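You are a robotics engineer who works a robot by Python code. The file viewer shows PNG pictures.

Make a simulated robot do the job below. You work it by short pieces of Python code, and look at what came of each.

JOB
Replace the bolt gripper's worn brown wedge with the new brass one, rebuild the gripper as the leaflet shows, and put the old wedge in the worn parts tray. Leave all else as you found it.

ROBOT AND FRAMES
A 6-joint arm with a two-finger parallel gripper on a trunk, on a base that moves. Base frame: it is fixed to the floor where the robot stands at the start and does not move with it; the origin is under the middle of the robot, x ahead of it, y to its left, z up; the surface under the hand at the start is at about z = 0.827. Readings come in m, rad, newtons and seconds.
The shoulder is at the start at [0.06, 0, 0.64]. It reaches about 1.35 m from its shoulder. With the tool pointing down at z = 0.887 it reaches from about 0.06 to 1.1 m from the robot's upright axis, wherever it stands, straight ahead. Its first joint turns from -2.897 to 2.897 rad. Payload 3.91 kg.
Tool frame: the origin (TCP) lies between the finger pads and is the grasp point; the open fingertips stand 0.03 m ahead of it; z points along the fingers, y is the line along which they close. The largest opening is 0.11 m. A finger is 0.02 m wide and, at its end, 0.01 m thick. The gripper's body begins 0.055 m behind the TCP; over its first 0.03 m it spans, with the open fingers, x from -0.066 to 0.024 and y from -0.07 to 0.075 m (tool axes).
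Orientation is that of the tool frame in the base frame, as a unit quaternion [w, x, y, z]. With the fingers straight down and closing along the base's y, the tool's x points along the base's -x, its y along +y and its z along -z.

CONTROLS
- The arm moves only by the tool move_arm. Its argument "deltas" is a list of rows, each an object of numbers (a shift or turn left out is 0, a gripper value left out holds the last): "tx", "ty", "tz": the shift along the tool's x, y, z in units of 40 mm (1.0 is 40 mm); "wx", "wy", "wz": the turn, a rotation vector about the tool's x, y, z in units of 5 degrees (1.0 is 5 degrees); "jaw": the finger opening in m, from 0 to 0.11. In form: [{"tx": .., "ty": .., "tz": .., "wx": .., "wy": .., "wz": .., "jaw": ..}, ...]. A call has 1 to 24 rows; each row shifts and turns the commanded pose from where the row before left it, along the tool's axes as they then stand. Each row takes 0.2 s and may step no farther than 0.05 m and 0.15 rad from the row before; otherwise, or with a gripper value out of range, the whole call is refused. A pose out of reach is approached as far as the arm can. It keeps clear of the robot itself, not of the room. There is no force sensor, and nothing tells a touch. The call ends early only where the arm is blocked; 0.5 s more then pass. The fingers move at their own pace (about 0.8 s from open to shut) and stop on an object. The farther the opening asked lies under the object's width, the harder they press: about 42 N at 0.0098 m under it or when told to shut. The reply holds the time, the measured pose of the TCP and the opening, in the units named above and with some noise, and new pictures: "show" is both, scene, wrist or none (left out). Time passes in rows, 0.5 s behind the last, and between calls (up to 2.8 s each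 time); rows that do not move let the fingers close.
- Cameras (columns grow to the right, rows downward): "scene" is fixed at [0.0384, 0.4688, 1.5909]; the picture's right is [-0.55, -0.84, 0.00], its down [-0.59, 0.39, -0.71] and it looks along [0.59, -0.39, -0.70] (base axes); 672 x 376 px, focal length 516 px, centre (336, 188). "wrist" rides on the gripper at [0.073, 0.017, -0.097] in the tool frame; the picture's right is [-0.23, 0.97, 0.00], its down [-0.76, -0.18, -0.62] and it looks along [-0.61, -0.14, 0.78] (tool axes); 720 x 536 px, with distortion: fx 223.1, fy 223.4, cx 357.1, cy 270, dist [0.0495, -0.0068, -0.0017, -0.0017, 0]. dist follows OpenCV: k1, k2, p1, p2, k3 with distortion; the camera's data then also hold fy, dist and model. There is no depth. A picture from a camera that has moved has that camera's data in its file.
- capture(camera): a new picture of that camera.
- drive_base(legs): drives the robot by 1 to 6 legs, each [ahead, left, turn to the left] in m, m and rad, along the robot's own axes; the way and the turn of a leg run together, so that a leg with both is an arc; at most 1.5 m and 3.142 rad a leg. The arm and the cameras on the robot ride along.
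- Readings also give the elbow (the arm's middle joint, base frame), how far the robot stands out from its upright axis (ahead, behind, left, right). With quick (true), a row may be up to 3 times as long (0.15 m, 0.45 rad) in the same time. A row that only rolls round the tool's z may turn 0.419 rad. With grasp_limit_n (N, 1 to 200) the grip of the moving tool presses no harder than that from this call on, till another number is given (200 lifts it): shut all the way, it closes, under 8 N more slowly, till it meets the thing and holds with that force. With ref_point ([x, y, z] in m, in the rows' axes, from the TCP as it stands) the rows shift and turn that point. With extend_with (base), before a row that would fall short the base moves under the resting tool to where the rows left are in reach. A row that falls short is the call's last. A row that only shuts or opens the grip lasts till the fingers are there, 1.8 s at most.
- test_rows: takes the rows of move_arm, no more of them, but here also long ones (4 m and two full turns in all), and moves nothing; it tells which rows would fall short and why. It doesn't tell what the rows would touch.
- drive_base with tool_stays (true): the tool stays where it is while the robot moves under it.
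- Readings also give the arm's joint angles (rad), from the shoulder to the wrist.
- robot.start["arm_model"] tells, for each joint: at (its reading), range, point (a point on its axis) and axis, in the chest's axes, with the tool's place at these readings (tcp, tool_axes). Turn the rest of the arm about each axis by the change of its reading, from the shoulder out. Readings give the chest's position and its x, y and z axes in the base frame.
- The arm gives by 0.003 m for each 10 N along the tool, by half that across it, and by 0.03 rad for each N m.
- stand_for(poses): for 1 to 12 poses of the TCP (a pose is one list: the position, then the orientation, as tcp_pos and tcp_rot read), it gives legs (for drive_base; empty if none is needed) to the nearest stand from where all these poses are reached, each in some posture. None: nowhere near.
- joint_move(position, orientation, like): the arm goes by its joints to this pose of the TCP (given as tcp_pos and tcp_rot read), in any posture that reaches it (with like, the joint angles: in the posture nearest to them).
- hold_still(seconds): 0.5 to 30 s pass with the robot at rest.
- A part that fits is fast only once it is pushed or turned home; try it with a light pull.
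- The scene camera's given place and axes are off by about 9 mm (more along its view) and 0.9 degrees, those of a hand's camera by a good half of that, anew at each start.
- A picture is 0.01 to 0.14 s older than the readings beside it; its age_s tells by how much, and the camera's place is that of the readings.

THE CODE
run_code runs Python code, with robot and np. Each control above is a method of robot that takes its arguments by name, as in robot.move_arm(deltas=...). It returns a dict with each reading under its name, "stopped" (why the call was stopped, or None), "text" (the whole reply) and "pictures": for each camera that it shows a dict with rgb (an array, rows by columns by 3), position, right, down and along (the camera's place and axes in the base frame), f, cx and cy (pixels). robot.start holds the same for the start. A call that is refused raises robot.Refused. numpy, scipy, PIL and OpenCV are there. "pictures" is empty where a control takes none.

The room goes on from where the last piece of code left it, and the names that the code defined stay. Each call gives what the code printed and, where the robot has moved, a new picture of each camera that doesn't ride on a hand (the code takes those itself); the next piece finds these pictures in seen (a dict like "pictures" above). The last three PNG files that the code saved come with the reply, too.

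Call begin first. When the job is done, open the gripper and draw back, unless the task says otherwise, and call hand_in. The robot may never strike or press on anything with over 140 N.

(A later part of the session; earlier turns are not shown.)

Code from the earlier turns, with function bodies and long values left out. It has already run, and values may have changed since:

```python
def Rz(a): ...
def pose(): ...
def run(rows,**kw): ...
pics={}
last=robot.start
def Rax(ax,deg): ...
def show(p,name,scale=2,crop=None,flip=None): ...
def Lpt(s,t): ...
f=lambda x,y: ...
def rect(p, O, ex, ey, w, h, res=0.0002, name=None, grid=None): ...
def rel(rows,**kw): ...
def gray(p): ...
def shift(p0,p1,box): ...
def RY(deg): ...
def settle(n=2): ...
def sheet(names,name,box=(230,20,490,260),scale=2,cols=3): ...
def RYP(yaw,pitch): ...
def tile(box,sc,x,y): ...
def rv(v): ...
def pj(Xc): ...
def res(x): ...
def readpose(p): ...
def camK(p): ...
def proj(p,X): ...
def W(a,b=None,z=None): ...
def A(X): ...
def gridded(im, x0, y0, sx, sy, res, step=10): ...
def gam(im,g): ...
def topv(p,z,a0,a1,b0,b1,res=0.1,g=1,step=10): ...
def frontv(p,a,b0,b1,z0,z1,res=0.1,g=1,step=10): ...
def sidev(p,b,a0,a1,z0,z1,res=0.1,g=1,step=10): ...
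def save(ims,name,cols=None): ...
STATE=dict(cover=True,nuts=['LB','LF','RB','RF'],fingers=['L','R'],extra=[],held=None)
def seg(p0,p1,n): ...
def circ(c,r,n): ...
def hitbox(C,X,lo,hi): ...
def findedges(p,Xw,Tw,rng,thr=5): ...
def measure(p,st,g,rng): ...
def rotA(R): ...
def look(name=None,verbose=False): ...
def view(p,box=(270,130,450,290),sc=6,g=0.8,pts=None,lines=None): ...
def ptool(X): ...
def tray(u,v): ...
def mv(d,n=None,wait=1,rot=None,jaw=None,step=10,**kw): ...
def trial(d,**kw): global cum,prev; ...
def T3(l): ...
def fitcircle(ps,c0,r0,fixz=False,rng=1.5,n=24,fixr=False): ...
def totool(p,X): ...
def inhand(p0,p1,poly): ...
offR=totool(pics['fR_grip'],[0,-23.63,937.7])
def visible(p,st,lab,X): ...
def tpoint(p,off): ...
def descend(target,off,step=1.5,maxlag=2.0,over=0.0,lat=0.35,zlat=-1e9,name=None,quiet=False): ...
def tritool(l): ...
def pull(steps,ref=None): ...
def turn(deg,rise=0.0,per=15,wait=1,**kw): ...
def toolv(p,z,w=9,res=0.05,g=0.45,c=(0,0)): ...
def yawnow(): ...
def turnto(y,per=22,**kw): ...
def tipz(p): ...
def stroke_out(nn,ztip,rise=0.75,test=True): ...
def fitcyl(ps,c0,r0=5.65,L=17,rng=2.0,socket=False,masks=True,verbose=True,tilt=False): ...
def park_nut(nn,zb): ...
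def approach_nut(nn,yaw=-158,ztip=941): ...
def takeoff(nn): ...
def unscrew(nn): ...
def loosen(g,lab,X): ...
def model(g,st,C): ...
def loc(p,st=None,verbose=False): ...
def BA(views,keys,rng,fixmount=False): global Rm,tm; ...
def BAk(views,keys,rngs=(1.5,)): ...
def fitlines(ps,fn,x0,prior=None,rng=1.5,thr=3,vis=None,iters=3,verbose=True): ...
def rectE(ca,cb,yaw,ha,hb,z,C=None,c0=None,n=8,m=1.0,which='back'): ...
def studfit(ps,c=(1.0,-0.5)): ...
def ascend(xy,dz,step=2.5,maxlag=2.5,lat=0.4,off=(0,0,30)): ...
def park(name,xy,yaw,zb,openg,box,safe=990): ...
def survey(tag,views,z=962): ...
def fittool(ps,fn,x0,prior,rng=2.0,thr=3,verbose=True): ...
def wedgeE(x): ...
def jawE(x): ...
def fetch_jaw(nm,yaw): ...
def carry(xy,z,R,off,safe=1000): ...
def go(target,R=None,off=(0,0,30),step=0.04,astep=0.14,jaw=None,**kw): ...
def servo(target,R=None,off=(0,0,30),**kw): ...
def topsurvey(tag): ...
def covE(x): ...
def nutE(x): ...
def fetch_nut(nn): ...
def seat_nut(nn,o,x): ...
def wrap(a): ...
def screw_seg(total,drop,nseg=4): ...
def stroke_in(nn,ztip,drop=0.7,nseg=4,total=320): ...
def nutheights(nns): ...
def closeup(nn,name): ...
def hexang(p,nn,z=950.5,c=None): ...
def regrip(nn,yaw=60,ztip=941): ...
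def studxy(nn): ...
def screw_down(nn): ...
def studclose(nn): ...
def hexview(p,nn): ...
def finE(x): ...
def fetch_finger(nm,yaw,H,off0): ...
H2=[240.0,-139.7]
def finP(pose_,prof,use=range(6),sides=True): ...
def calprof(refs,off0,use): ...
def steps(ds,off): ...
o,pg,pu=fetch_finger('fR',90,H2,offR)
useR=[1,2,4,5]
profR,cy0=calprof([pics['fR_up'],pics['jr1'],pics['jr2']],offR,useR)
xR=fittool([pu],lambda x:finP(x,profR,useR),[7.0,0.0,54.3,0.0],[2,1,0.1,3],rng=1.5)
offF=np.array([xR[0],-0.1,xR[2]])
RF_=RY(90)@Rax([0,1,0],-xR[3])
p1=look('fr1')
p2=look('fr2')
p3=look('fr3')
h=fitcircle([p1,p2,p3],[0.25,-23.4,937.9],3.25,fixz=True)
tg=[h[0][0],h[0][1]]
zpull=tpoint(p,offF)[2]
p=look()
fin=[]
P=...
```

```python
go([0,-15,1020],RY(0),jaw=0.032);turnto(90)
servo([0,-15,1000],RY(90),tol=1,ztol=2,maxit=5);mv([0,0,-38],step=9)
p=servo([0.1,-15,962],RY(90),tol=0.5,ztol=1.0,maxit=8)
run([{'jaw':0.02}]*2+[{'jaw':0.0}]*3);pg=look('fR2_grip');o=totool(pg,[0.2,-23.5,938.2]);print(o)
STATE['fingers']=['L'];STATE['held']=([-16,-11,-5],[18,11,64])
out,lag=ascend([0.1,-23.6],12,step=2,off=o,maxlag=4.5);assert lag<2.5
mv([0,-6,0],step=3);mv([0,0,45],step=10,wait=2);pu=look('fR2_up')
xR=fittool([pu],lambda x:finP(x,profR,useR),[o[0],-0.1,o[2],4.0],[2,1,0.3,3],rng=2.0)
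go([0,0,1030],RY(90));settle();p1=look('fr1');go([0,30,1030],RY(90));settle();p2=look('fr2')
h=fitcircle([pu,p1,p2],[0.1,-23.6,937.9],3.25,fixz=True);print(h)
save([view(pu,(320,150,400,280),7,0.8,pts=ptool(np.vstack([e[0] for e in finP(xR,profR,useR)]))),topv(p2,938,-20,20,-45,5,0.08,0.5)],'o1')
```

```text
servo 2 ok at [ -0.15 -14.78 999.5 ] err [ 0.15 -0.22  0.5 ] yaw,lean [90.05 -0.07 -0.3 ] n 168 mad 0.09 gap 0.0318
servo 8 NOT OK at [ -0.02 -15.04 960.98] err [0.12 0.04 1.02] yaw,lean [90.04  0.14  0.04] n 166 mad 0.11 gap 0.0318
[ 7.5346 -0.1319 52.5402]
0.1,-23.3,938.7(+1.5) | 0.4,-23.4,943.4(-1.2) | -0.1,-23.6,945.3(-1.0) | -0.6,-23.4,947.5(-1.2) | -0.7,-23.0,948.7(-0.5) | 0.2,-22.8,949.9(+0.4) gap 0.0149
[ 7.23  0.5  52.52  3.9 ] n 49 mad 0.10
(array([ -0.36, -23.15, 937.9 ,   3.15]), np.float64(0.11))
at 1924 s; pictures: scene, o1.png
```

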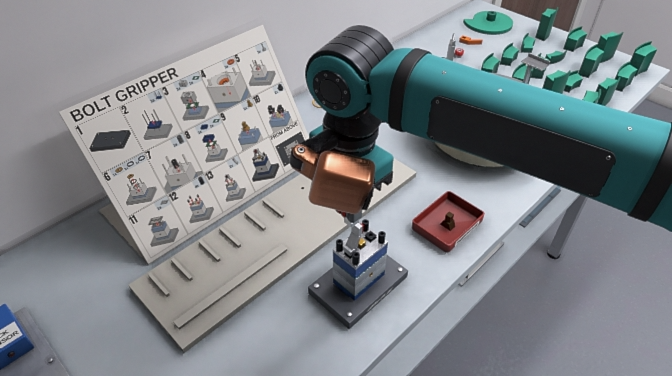

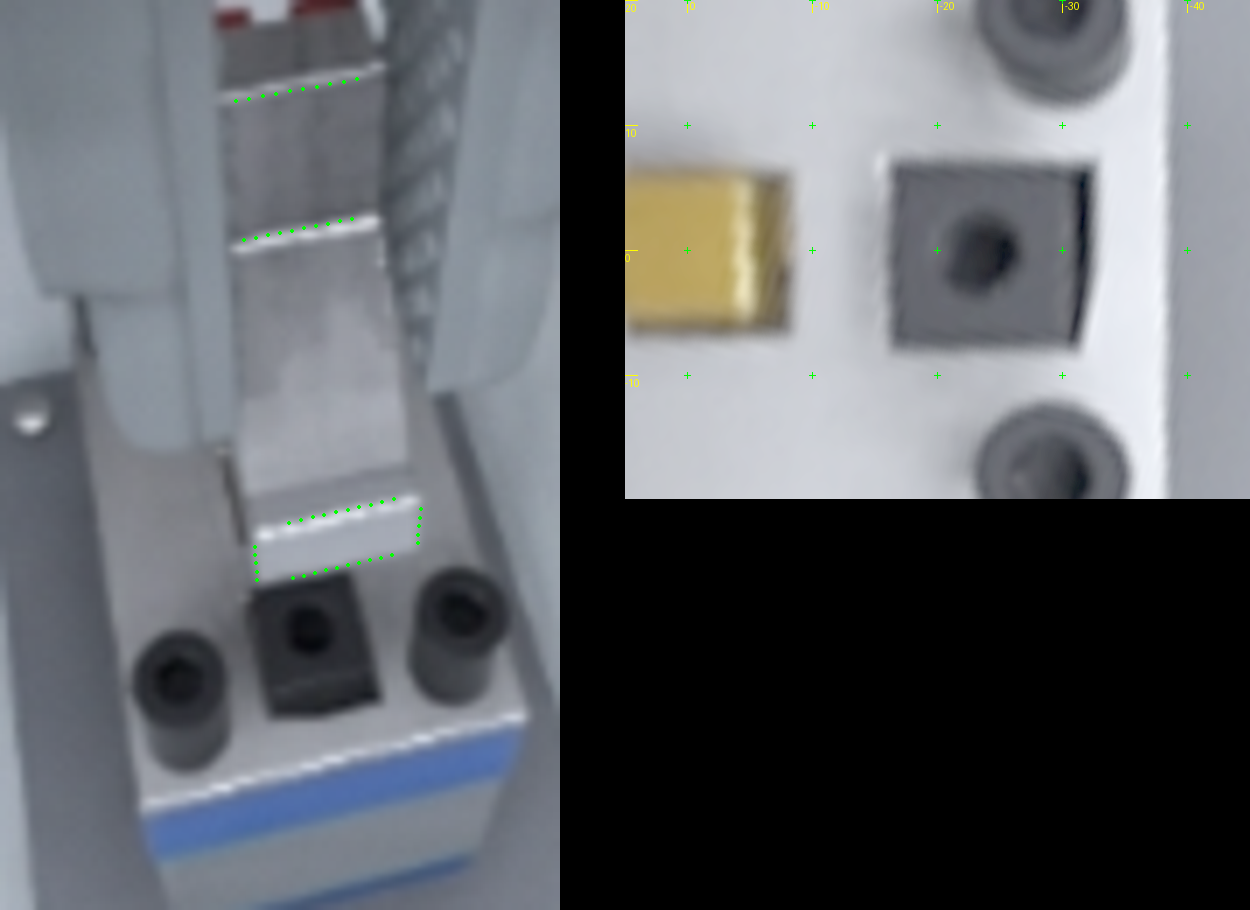

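```python
import inspect
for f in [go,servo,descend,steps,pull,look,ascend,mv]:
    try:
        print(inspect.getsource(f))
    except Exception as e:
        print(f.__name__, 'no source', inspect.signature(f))
print(STATE, xR, h)
p=look('r0',True)
print(tipz(p))
save([view(p,(0,0,720,536),1.5)],'o1',1)
```

```text
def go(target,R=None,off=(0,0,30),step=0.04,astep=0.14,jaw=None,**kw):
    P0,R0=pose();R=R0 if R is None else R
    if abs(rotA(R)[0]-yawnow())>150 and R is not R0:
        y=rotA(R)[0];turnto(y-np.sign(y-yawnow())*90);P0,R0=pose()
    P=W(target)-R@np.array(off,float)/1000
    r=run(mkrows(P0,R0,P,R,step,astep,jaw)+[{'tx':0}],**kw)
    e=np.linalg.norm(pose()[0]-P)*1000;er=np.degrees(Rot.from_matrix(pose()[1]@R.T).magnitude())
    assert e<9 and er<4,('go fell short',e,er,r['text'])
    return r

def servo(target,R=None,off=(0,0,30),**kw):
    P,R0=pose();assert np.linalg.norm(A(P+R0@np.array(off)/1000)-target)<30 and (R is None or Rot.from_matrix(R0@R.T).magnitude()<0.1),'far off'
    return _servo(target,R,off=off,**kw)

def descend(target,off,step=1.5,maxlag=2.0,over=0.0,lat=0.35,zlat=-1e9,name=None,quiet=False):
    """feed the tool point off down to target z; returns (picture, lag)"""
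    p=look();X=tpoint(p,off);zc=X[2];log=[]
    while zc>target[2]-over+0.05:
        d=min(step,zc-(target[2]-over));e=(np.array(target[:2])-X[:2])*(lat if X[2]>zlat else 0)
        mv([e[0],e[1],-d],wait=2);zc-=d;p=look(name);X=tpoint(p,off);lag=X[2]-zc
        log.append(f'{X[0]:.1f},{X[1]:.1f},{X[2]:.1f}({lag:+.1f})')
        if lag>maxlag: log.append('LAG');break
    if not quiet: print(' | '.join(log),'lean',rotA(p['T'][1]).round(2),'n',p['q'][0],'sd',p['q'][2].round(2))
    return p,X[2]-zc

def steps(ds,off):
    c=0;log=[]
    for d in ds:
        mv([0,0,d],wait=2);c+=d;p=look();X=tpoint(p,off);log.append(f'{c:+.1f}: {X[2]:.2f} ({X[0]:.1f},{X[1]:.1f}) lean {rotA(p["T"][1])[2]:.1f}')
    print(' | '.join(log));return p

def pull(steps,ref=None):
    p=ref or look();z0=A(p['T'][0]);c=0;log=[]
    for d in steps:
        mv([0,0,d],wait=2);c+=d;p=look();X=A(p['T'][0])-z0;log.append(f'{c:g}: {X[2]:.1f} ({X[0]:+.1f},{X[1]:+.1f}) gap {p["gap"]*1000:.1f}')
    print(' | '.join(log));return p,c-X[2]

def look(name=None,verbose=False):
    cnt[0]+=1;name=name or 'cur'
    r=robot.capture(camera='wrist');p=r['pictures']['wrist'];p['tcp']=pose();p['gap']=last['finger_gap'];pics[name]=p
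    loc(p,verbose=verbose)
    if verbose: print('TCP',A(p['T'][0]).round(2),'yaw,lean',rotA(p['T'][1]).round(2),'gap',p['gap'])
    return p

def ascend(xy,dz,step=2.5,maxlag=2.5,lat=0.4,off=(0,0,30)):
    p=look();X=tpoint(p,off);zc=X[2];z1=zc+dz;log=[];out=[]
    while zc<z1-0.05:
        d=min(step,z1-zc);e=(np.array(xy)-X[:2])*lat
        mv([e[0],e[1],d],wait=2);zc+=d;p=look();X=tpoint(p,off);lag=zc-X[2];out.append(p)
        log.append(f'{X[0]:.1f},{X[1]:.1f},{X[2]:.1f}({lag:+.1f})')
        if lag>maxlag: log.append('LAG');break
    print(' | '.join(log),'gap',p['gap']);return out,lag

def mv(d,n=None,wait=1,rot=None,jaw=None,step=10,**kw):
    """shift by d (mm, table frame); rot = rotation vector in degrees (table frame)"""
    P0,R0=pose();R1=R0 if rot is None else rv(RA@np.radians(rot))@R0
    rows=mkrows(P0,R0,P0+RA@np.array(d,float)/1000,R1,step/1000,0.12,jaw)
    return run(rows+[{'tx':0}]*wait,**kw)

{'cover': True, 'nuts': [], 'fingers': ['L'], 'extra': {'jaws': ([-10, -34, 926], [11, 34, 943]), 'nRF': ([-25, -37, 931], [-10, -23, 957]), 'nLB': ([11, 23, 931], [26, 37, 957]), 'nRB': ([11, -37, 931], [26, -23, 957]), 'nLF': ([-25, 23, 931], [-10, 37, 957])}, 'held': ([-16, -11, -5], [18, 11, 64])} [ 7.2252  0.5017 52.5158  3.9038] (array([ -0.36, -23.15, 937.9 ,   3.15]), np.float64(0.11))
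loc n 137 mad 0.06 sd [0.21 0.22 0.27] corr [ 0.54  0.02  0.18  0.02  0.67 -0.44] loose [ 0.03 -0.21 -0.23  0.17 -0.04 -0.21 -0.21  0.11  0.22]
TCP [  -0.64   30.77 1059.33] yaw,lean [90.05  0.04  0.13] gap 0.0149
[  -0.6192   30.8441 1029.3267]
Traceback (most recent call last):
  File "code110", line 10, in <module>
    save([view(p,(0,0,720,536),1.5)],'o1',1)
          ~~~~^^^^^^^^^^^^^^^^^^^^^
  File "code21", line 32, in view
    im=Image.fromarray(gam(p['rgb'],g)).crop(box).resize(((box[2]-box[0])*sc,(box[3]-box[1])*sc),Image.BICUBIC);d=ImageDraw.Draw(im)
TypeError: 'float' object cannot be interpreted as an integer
at 1924 s; pictures: none, as the robot has not moved
```

```python
offF=np.array([xR[0],0.3,xR[2]]); RF_=RY(90)@Rax([0,1,0],-xR[3]); tg=[-0.35,-23.2]
p0=pics['r0']
print('pin base now',tpoint(p0,offF))
go([0,-18,1030])
p=look('r1',True)
print('pin base now',tpoint(p,offF))
save([view(p0,(180,100,540,460),2),view(p,(180,100,540,460),2)],'o1',2)
```

```text
pin base now [  -0.8969   23.6707 1006.794 ]
loc n 132 mad 0.08 sd [0.21 0.31 0.31] corr [-0.01  0.48 -0.1  -0.46 -0.17  0.17] loose [ 0.08 -0.21 -0.17  0.03 -0.04 -0.31 -0.3   0.11  0.15]
TCP [   1.21  -13.05 1059.9 ] yaw,lean [90.1   0.02  0.08] gap 0.0149
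pin base now [   0.943   -20.2049 1007.3752]
at 1925 s; pictures: scene, o1.png
```

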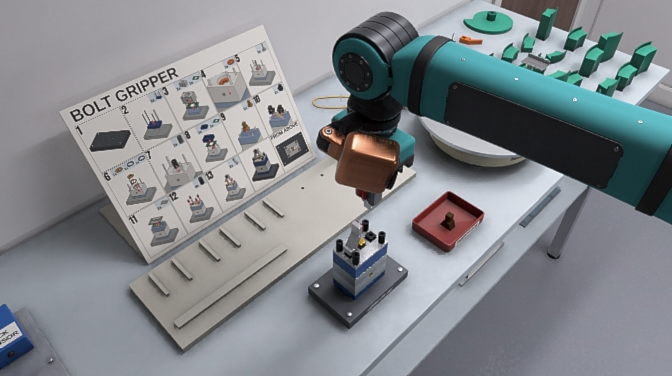

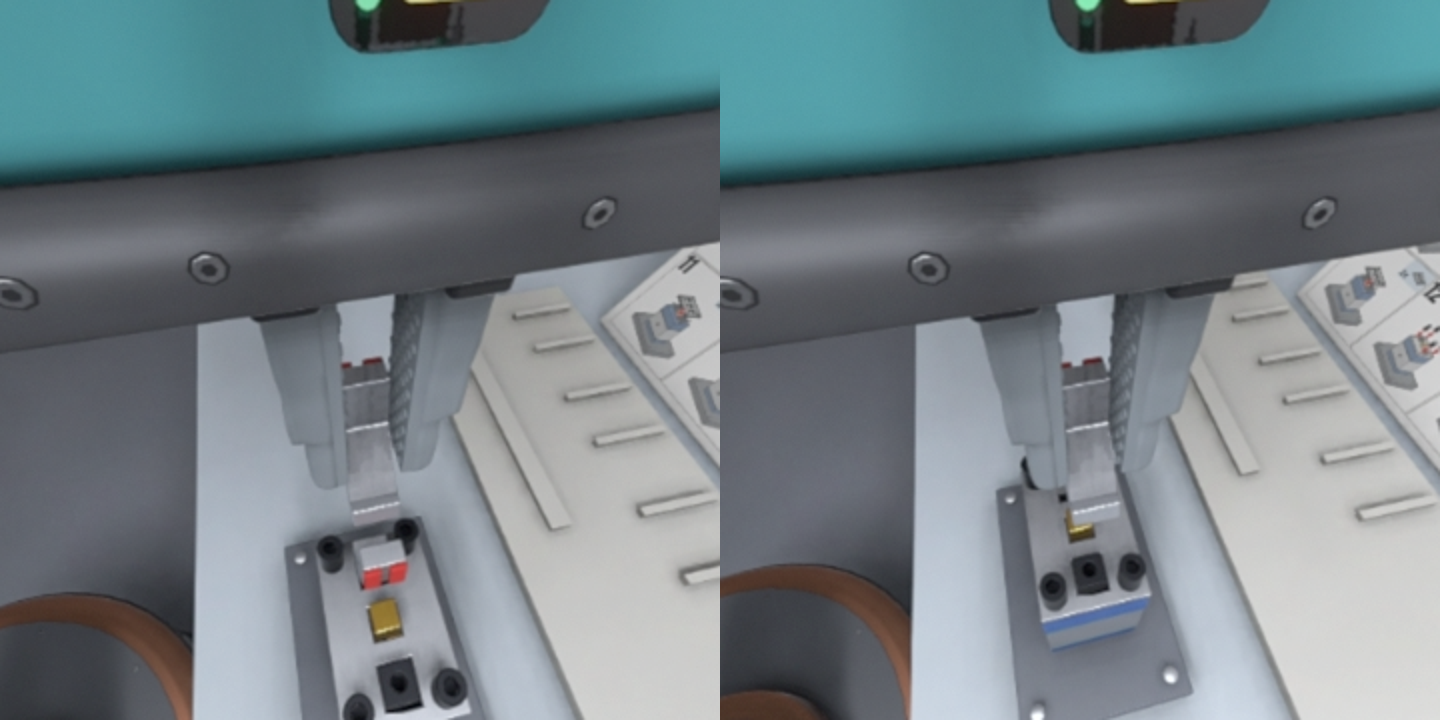

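```python
go([*tg,975],RF_,off=offF,step=0.012)
p=look('r2',True);print('pin base',tpoint(p,offF))
servo([*tg,970],RF_,off=offF,tol=0.6,ztol=1.5,rtol=0.5)
mv([0,0,-16],step=8,wait=2)
p=look('r3',True);print('pin base',tpoint(p,offF))
servo([*tg,950],RF_,off=offF,tol=0.35,ztol=0.8,rtol=0.35)
p=look('r4',True);print('pin base',tpoint(p,offF))
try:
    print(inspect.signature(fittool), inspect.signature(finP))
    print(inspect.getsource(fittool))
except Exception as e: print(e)
save([view(pics['r3'],(290,230,450,440),4),view(p,(290,230,450,440),4)],'o1',2)
```

```text
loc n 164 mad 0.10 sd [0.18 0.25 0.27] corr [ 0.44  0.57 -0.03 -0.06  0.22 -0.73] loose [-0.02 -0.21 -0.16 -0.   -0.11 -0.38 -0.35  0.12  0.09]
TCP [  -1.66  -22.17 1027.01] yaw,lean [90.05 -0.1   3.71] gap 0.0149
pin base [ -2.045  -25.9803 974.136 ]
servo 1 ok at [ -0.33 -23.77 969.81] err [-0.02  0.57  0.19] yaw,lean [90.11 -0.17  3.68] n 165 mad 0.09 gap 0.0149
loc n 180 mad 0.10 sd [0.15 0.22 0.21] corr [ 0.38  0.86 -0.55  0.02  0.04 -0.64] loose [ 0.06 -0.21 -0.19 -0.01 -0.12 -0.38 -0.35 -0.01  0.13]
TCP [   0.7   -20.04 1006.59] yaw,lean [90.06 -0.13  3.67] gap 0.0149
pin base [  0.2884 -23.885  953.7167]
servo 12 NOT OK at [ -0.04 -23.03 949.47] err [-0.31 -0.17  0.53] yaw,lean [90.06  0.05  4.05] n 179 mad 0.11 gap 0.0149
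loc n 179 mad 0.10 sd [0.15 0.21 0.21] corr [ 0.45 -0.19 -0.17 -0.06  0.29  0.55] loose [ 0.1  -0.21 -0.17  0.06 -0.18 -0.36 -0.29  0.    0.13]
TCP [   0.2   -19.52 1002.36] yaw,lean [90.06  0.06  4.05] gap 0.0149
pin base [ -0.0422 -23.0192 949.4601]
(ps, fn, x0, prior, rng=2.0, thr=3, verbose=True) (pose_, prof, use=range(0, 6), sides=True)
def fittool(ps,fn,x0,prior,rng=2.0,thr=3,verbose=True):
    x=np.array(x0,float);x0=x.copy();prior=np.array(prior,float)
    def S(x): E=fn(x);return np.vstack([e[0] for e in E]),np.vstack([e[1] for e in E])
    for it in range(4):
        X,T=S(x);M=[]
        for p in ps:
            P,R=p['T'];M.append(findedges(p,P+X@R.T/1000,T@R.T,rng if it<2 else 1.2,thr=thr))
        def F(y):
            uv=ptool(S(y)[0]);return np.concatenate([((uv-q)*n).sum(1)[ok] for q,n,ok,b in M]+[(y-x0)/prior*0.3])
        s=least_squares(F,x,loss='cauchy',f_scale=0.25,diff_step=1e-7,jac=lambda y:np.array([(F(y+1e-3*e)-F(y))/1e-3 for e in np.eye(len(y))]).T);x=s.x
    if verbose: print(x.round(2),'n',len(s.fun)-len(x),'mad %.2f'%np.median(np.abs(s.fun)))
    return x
at 1936 s; pictures: scene, o1.png
```

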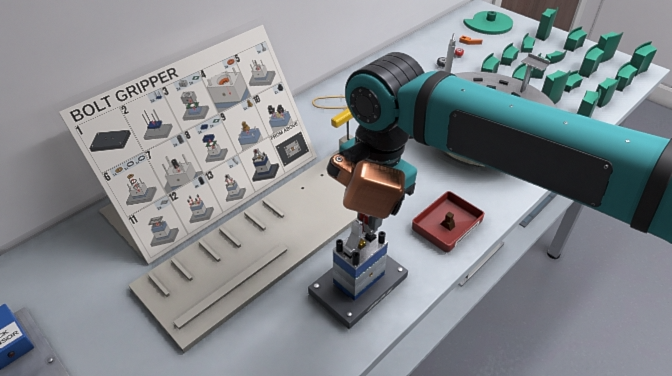

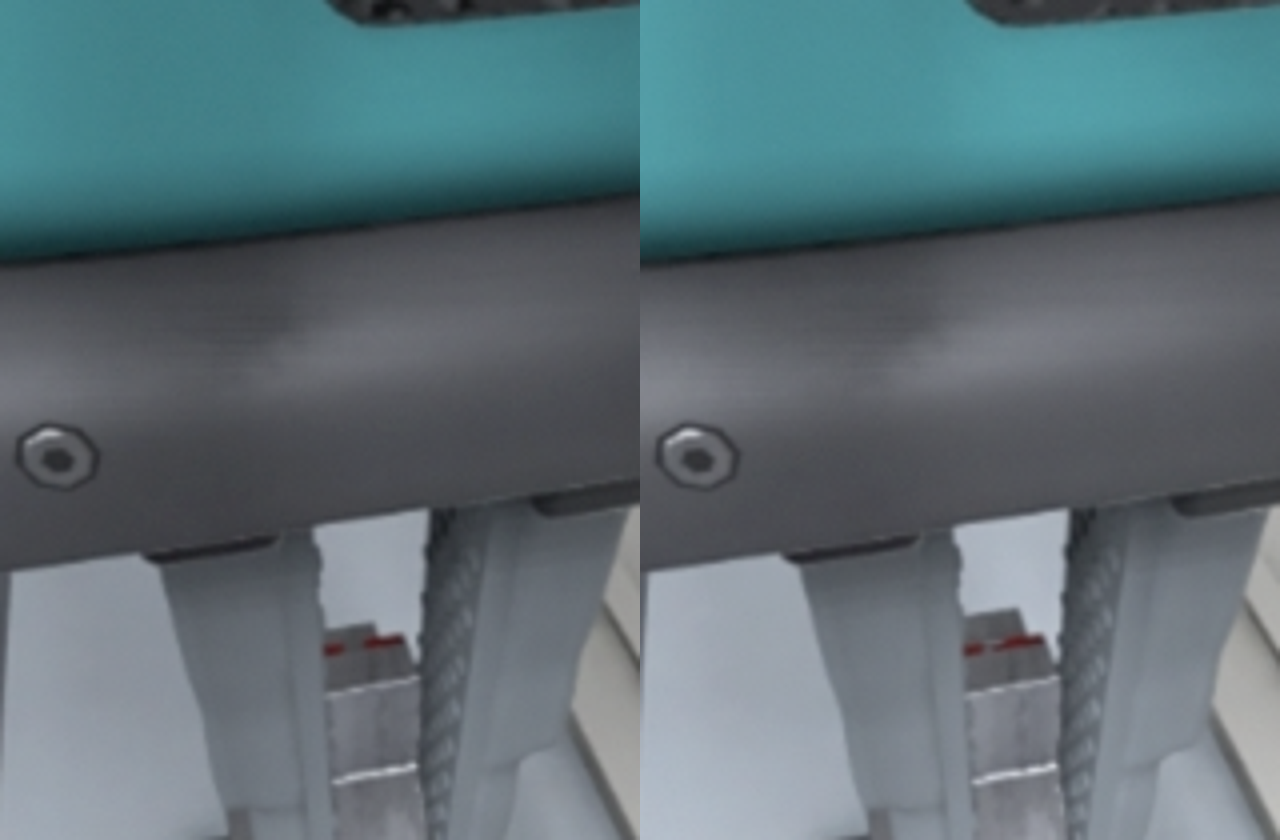

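```python
x2=fittool([pics['r3'],pics['r4']],lambda x:finP(x,profR,useR),xR,[2,2,2,3])
save([view(pics['r2'],(290,130,430,310),5),view(p,(290,130,430,310),5)],'o1',2)
```

```text
[ 7.69  0.55 51.86  5.49] n 98 mad 0.18
at 1936 s; pictures: o1.png
```

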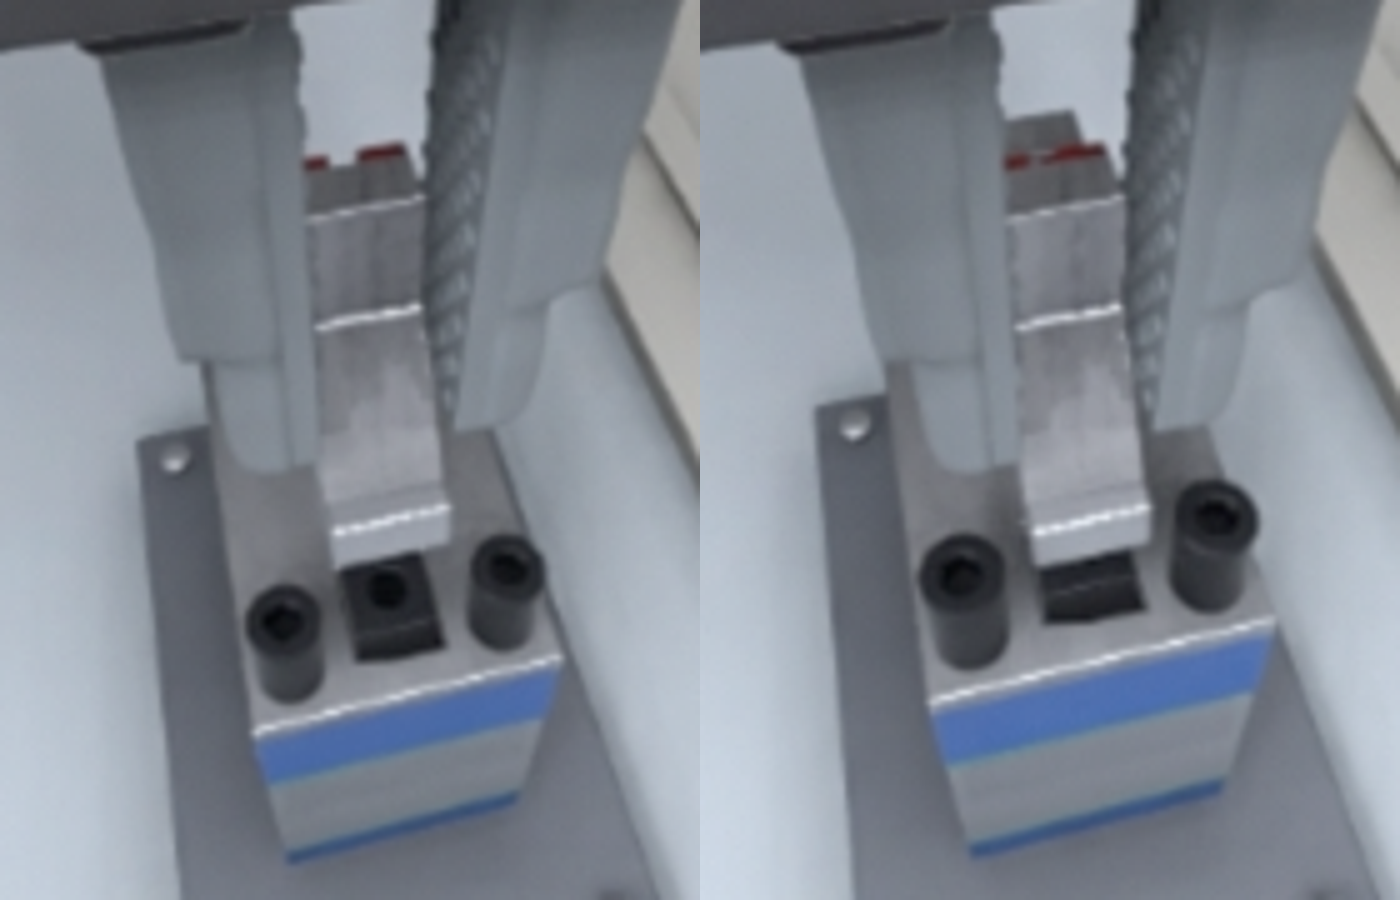

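```python
for n in ['r0','r1','r2','r3','r4']:
    print(n,end=' ');fittool([pics[n]],lambda x:finP(x,profR,useR),xR,[2,2,2,3])
print(profR,useR)
# image difference in the finger's area
import cv2
def patch(n): return cv2.cvtColor(pics[n]['rgb'],cv2.COLOR_RGB2GRAY).astype(np.float32)
for box in [(343,240,368,272),(340,196,364,215)]:
  a=patch('r0')[box[1]:box[3],box[0]:box[2]]
  for n in ['r1','r2','r3','r4']:
    b=patch(n)[box[1]:box[3],box[0]:box[2]]
    w=np.eye(2,3,dtype=np.float32)
    try:
        cc,w=cv2.findTransformECC(a,b,w,cv2.MOTION_TRANSLATION,(3,100,1e-6),None,1);print(n,round(cc,3),w[:,2].round(2))
    except Exception as e: print(n,'fail')
```

```text
r0 [ 7.12  0.35 52.78  4.03] n 46 mad 0.09
r1 [ 7.33  0.67 51.85  3.31] n 47 mad 0.11
r2 [ 7.92  0.73 51.11  5.08] n 48 mad 0.16
r3 [ 7.63  0.52 52.09  5.66] n 49 mad 0.19
r4 [ 7.69  0.55 51.82  5.43] n 49 mad 0.16
[[-16.4     52.2   ]
 [ -8.9863  52.2   ]
 [ -9.7326  32.4   ]
 [  3.      10.3   ]
 [  6.7769  10.3   ]
 [  7.4714   0.    ]] [1, 2, 4, 5]
r1 0.996 [-0.    0.02]
r2 0.972 [0.03 0.1 ]
r3 0.916 [-0.07  0.11]
r4 0.885 [-0.2   0.09]
r1 0.767 [ 0.17 -0.23]
r2 0.897 [ 0.5  -0.07]
r3 0.854 [-0.01  0.12]
r4 0.851 [ 3.21 -0.52]
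at 1936 s; pictures: none, as the robot has not moved
```

```python
servo([*tg,948],RF_,off=offF,tol=0.35,ztol=0.8,rtol=0.35)
p,lag=descend([*tg,937.8],offF,step=1.3,maxlag=2.0,over=1.0,name='r5')
print('lag',lag,tpoint(p,offF))
save([view(p,(290,130,430,310),5)],'o1',1)
```

```text
servo 8 ok at [ -0.19 -23.02 948.16] err [-0.16 -0.18 -0.16] yaw,lean [90.04  0.04  4.05] n 179 mad 0.09 gap 0.0149
-0.4,-22.7,946.0(-0.9) | -0.3,-23.2,945.2(-0.4) | -0.7,-23.2,944.3(+0.0) | 0.3,-23.3,943.0(+0.0) | -0.3,-22.7,941.2(-0.4) | -0.7,-24.0,939.9(-0.5) | -0.4,-23.4,938.7(-0.4) | -0.4,-23.5,938.3(+0.6) | -0.4,-23.5,938.3(+1.5) lean [90.05  0.29  4.07] n 181 sd [0.13 0.21 0.2 ]
lag 1.486232150436308 [ -0.4233 -23.5328 938.2862]
at 1949 s; pictures: scene, o1.png
```

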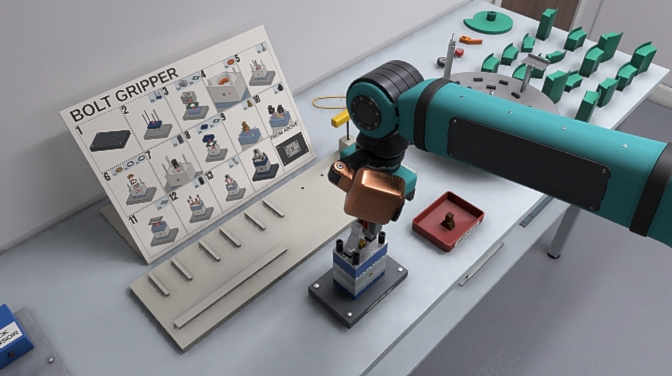

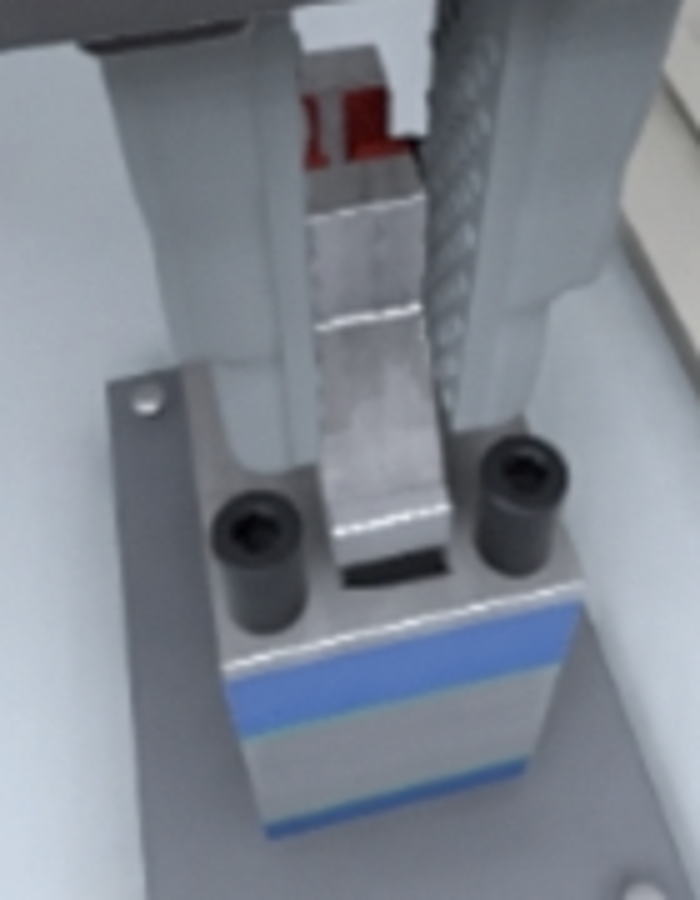

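```python
p=steps([-1.5,-1.5,-1.5,-1,0,2,2,2],offF)
pics['r6']=p
save([view(p,(290,130,430,310),5)],'o1',1)
```

```text
-1.5: 938.18 (-0.4,-23.5) lean 4.0 | -3.0: 937.93 (-0.5,-23.5) lean 4.0 | -4.5: 937.95 (-0.4,-23.6) lean 4.0 | -5.5: 938.09 (-0.4,-23.4) lean 3.9 | -5.5: 938.07 (-0.4,-23.4) lean 3.9 | -3.5: 937.94 (-0.5,-23.3) lean 3.9 | -1.5: 938.13 (-0.4,-23.4) lean 3.9 | +0.5: 938.31 (-0.4,-23.4) lean 4.1
at 1954 s; pictures: scene, o1.png
```

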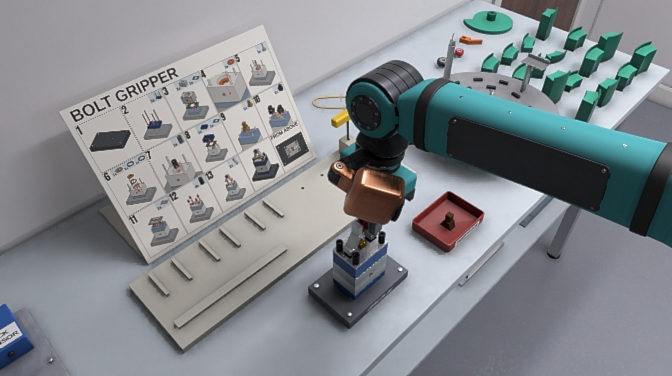

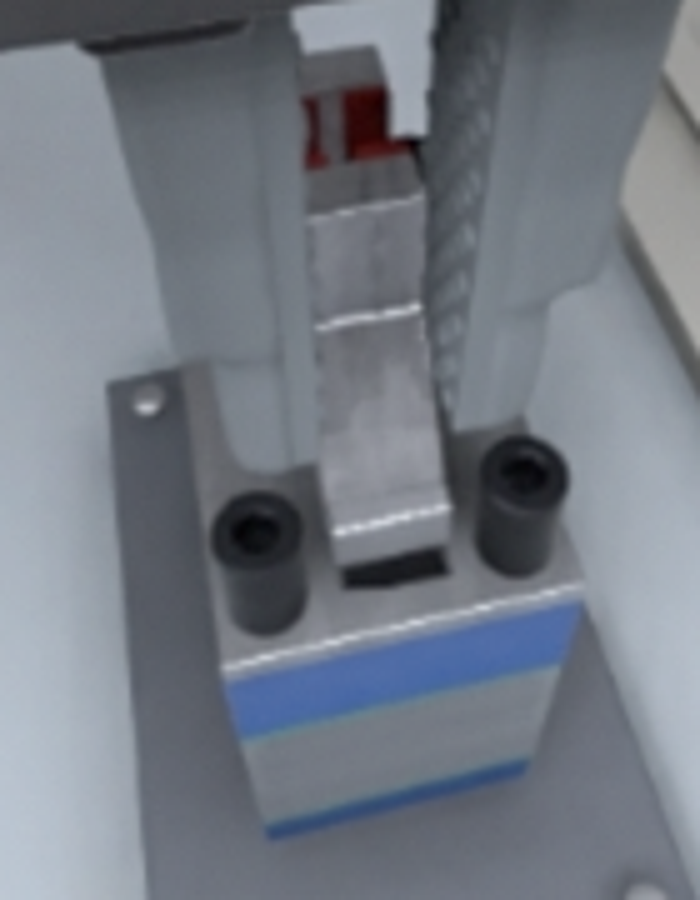

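```python
p=steps([1.0,0.6,0.6,0.5,0],offF)
pics['r7']=p
```

```text
+1.0: 938.23 (-0.5,-23.4) lean 4.1 | +1.6: 938.27 (-0.5,-23.4) lean 4.1 | +2.2: 938.26 (-0.5,-23.4) lean 4.1 | +2.7: 938.39 (-0.4,-23.1) lean 4.1 | +2.7: 938.39 (-0.3,-23.0) lean 4.1
at 1958 s; pictures: scene
```

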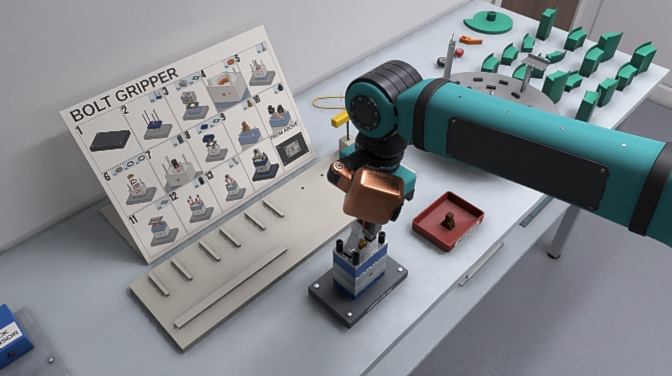

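```python
p=steps([0.5,0,-1.2,-1.2],offF)
pics['r8']=p
```

```text
+0.5: 938.71 (-0.5,-23.0) lean 4.1 | +0.5: 938.71 (-0.5,-23.0) lean 4.1 | -0.7: 938.40 (-0.2,-23.0) lean 4.1 | -1.9: 938.37 (-0.5,-22.9) lean 4.1
at 1961 s; pictures: scene
```

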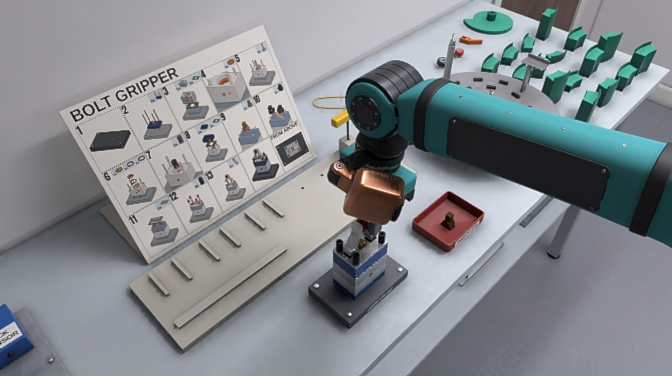

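```python
p=steps([-2,-2,-2,0,2,2,2,1,1,0],offF)
zs=[tpoint(look(),offF) for i in range(3)];print('held',np.mean(zs,0).round(2), 'reading z',pose()[0][2]*1000)
run([{'jaw':0.02}]*2+[{'jaw':0.03}]*3)
STATE['held']=None;STATE['fingers']=['L','R']
zs=[tpoint(look('r9'),offF) for i in range(3)];print('free',np.mean(zs,0).round(2), 'reading z',pose()[0][2]*1000, pics['r9']['gap'])
save([view(pics['r8'],(290,130,430,310),5),view(pics['r9'],(290,130,430,310),5)],'o1',2)
```

```text
-2.0: 938.41 (-0.5,-23.0) lean 4.2 | -4.0: 938.41 (-0.5,-23.0) lean 4.2 | -6.0: 938.19 (-0.5,-23.0) lean 4.3 | -6.0: 938.17 (-0.5,-23.0) lean 4.2 | -4.0: 938.28 (-0.5,-23.0) lean 4.2 | -2.0: 938.20 (-0.5,-23.0) lean 4.0 | +0.0: 938.32 (-0.5,-23.0) lean 4.0 | +1.0: 938.74 (-0.5,-23.0) lean 4.1 | +2.0: 938.71 (-0.4,-23.3) lean 4.2 | +2.0: 938.66 (-0.4,-23.3) lean 4.1
held [ -0.42 -23.35 938.67] reading z 992.1999999999999
free [ -0.29 -23.28 939.54] reading z 992.6 0.0299
at 1969 s; pictures: scene, o1.png
```

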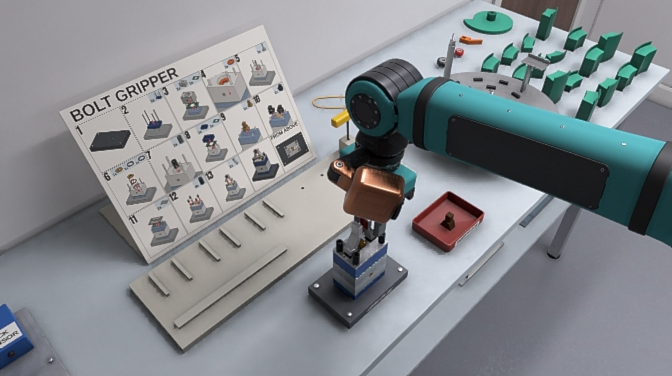

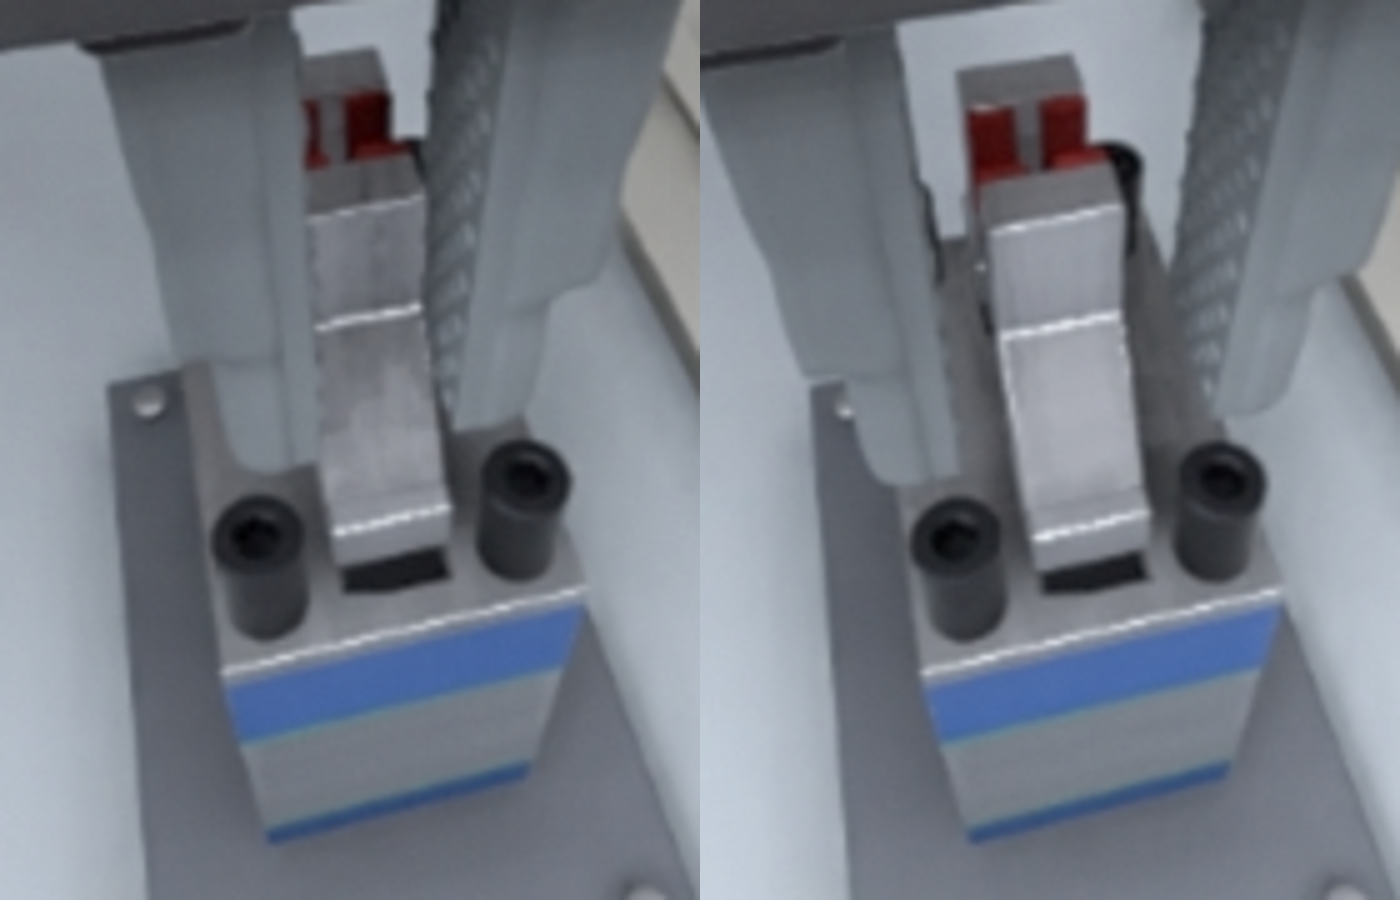

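```python
mv([0,0,70],step=15,wait=1)
p=look('r10',True)
P,R=pics['c12']['T'];print('c12',A(P),rotA(R),pics['c12'].get('gap'))
print(tipz(pics['c12']))
print([ (k,A(v['T'][0]).round(0).tolist(),rotA(v['T'][1]).round(0).tolist()) for k,v in pics.items() if k.startswith('c') and k[1:].isdigit() and 'T' in v])
```

```text
loc n 183 mad 0.09 sd [0.21 0.28 0.3 ] corr [ 0.41  0.49 -0.4  -0.2   0.14 -0.11] loose [ 0.01 -0.21 -0.16  0.01 -0.07 -0.35 -0.34  0.07  0.08]
TCP [  -0.74  -19.03 1062.82] yaw,lean [90.14  0.02  4.18] gap 0.0299
c12 [ -60.8686    1.3044 1048.0744] [-0.2631 40.5694 -0.1186] 0.1101
[ -39.6265    1.2423 1026.8903]
[('c0', [-7.0, 6.0, 1062.0], [-0.0, -0.0, 0.0]), ('c1', [3.0, -8.0, 1061.0], [-45.0, 0.0, 0.0]), ('c2', [-5.0, 1.0, 1059.0], [-90.0, 0.0, -0.0]), ('c3', [-13.0, -6.0, 1059.0], [-135.0, 0.0, 0.0]), ('c4', [-5.0, -39.0, 1080.0], [-90.0, -0.0, -0.0]), ('c5', [42.0, -0.0, 1059.0], [-0.0, 0.0, 0.0]), ('c6', [1.0, 9.0, 1060.0], [45.0, 0.0, -0.0]), ('c7', [-4.0, 1.0, 1058.0], [90.0, -0.0, 0.0]), ('c8', [-12.0, 9.0, 1061.0], [135.0, -0.0, 0.0]), ('c9', [-3.0, -37.0, 1059.0], [90.0, 0.0, -0.0]), ('c10', [-6.0, -35.0, 1061.0], [90.0, 1.0, 33.0]), ('c11', [-34.0, -21.0, 1058.0], [40.0, 25.0, 21.0]), ('c12', [-61.0, 1.0, 1048.0], [-0.0, 41.0, -0.0]), ('c13', [-28.0, 26.0, 1060.0], [-45.0, 23.0, -24.0]), ('c14', [-8.0, 28.0, 1061.0], [-85.0, 2.0, -29.0])]
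at 1971 s; pictures: scene
```

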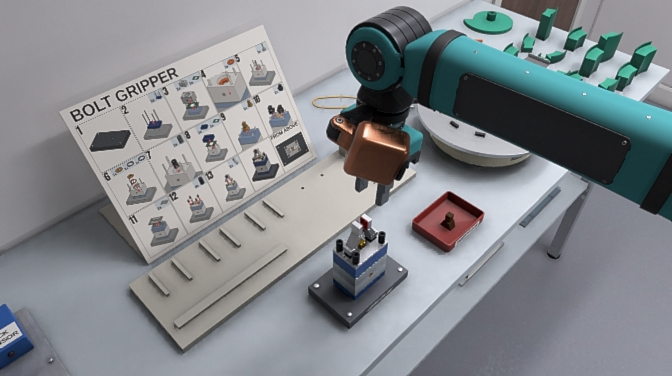

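```python
run([{'jaw':0.11}]*3)
for n in ['c11','c12']:
    P,R=pics[n]['T'];go(A(P),R,off=(0,0,0),astep=0.13);settle();look('z'+n,True)
save([frontv(pics['c12'],-8,-45,45,920,1000,0.1),frontv(pics['zc12'],-8,-45,45,920,1000,0.1)],'o1',2)
save([view(pics[n],(270,130,450,330),4) for n in ['c11','zc11']],'o2',2)
```

```text
loc n 188 mad 0.10 sd [0.26 0.26 0.27] corr [ 0.87  0.31 -0.55  0.21  0.74  0.07] loose [ 0.09 -0.21 -0.14 -0.04 -0.27 -0.26 -0.16  0.    0.11]
TCP [ -31.55  -21.45 1057.99] yaw,lean [39.38 24.89 21.1 ] gap 0.1099
loc n 149 mad 0.11 sd [0.28 0.21 0.2 ] corr [-0.73  0.43 -0.11 -0.59 -0.22 -0.03] loose [ 0.09 -0.3  -0.09 -0.02 -0.27 -0.3   0.24  0.06  0.11]
TCP [ -59.27    2.28 1048.2 ] yaw,lean [ 0.1  40.53  0.  ] gap 0.1099
at 1978 s; pictures: scene, o1.png, o2.png
```

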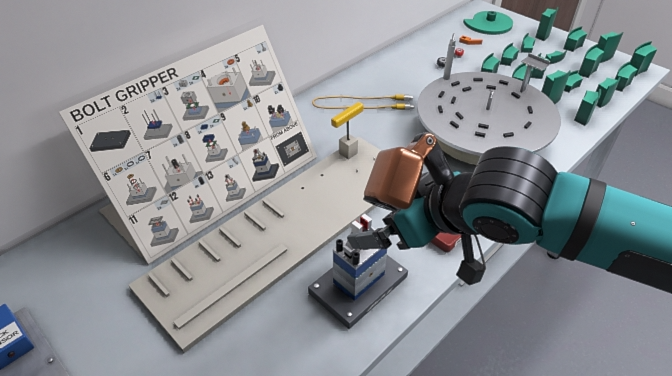

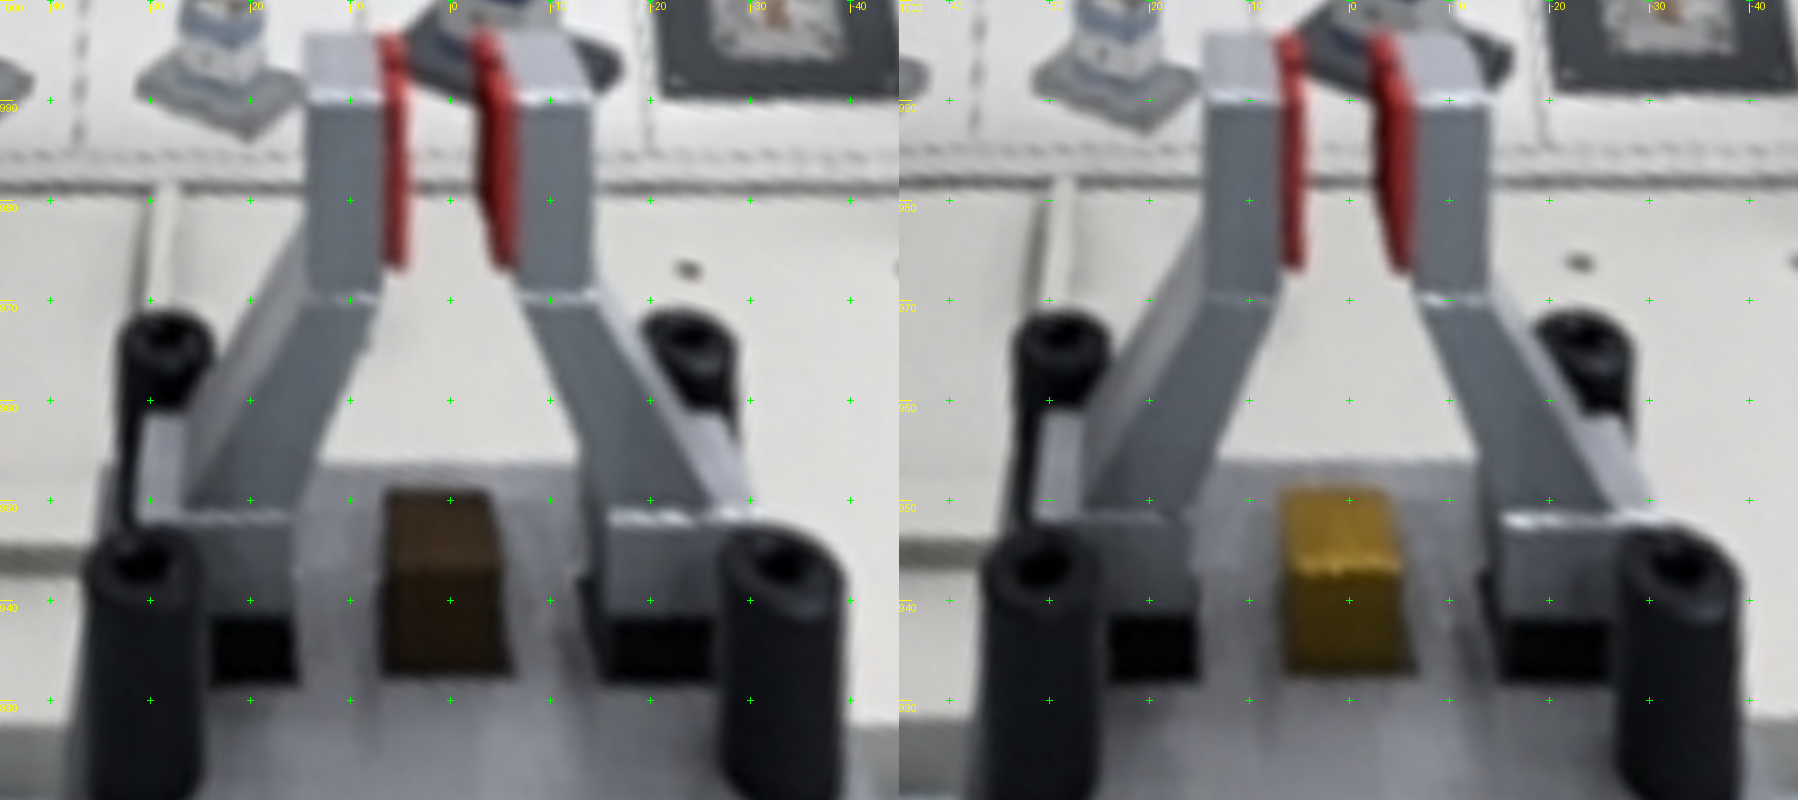

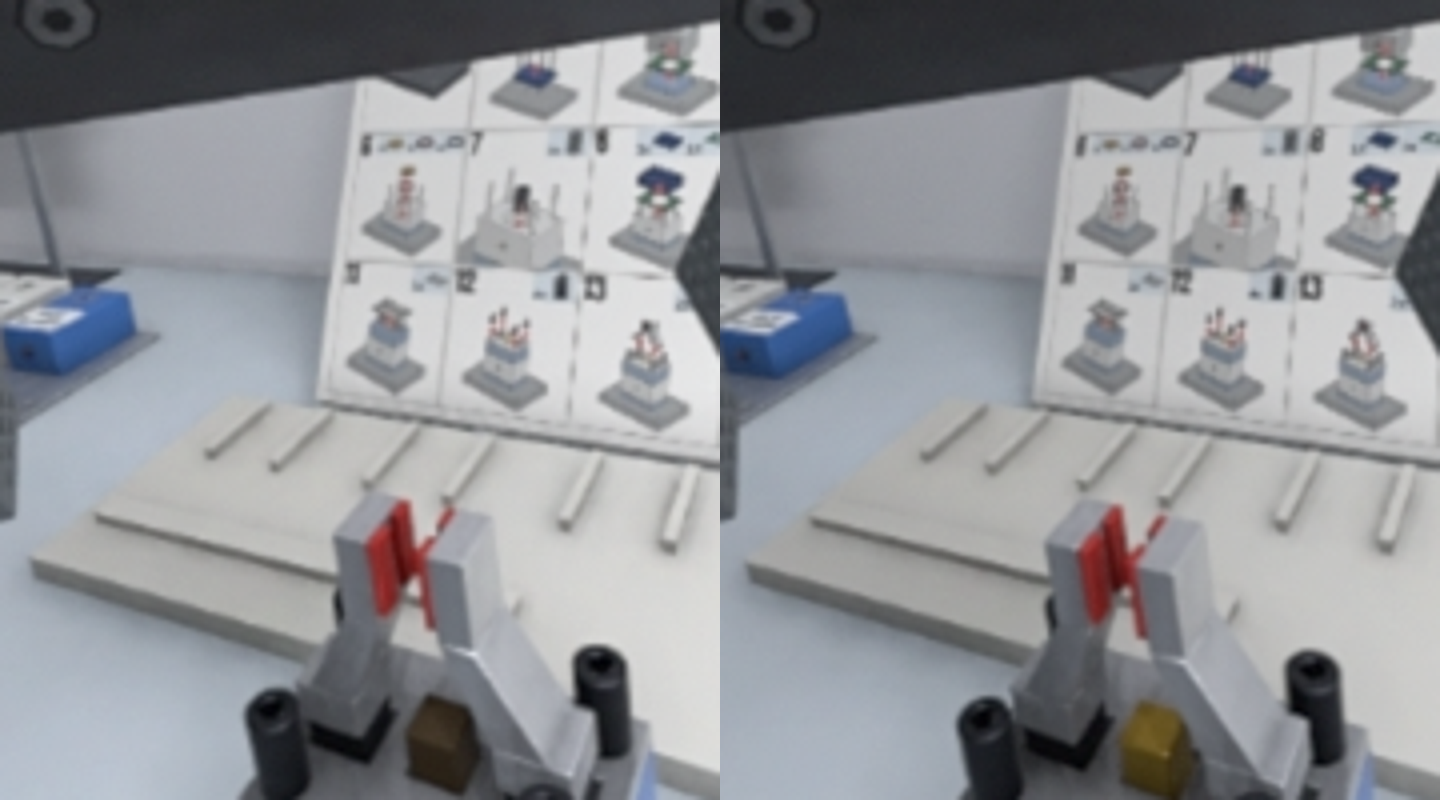

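```python
go([-20,0,1050],RY(0),astep=0.13)
turnto(-90)
go([0,16,1020],RY(-90),jaw=0.03)
run([{'jaw':0.03}]*4)
servo([0,16,1005],RY(-90),tol=0.8,ztol=1.5,rtol=0.5)
p=look('l0',True)
save([view(p,(290,130,430,310),5)],'o1',1)
print(last.keys())
```

```text
servo 7 ok at [  -0.01   15.23 1005.18] err [ 0.01  0.77 -0.18] yaw,lean [-90.09   0.18  -0.05] n 182 mad 0.12 gap 0.0306
loc n 180 mad 0.10 sd [0.19 0.23 0.27] corr [-0.13  0.18 -0.51 -0.31  0.02 -0.19] loose [-0.12 -0.21 -0.2   0.15 -0.23 -0.12 -0.03  0.07  0.15]
TCP [  -0.11   15.26 1035.21] yaw,lean [-90.09   0.18  -0.05] gap 0.0306
dict_keys(['stopped', 'text', 'time_s', 'tcp_pos', 'tcp_rot', 'finger_gap', 'joint angles', 'elbow', "joints allow a turn about the tool's z of", 'robot x, y, heading', 'stands out', 'chest position', 'chest axes', 'pictures'])
at 1989 s; pictures: scene, o1.png
```

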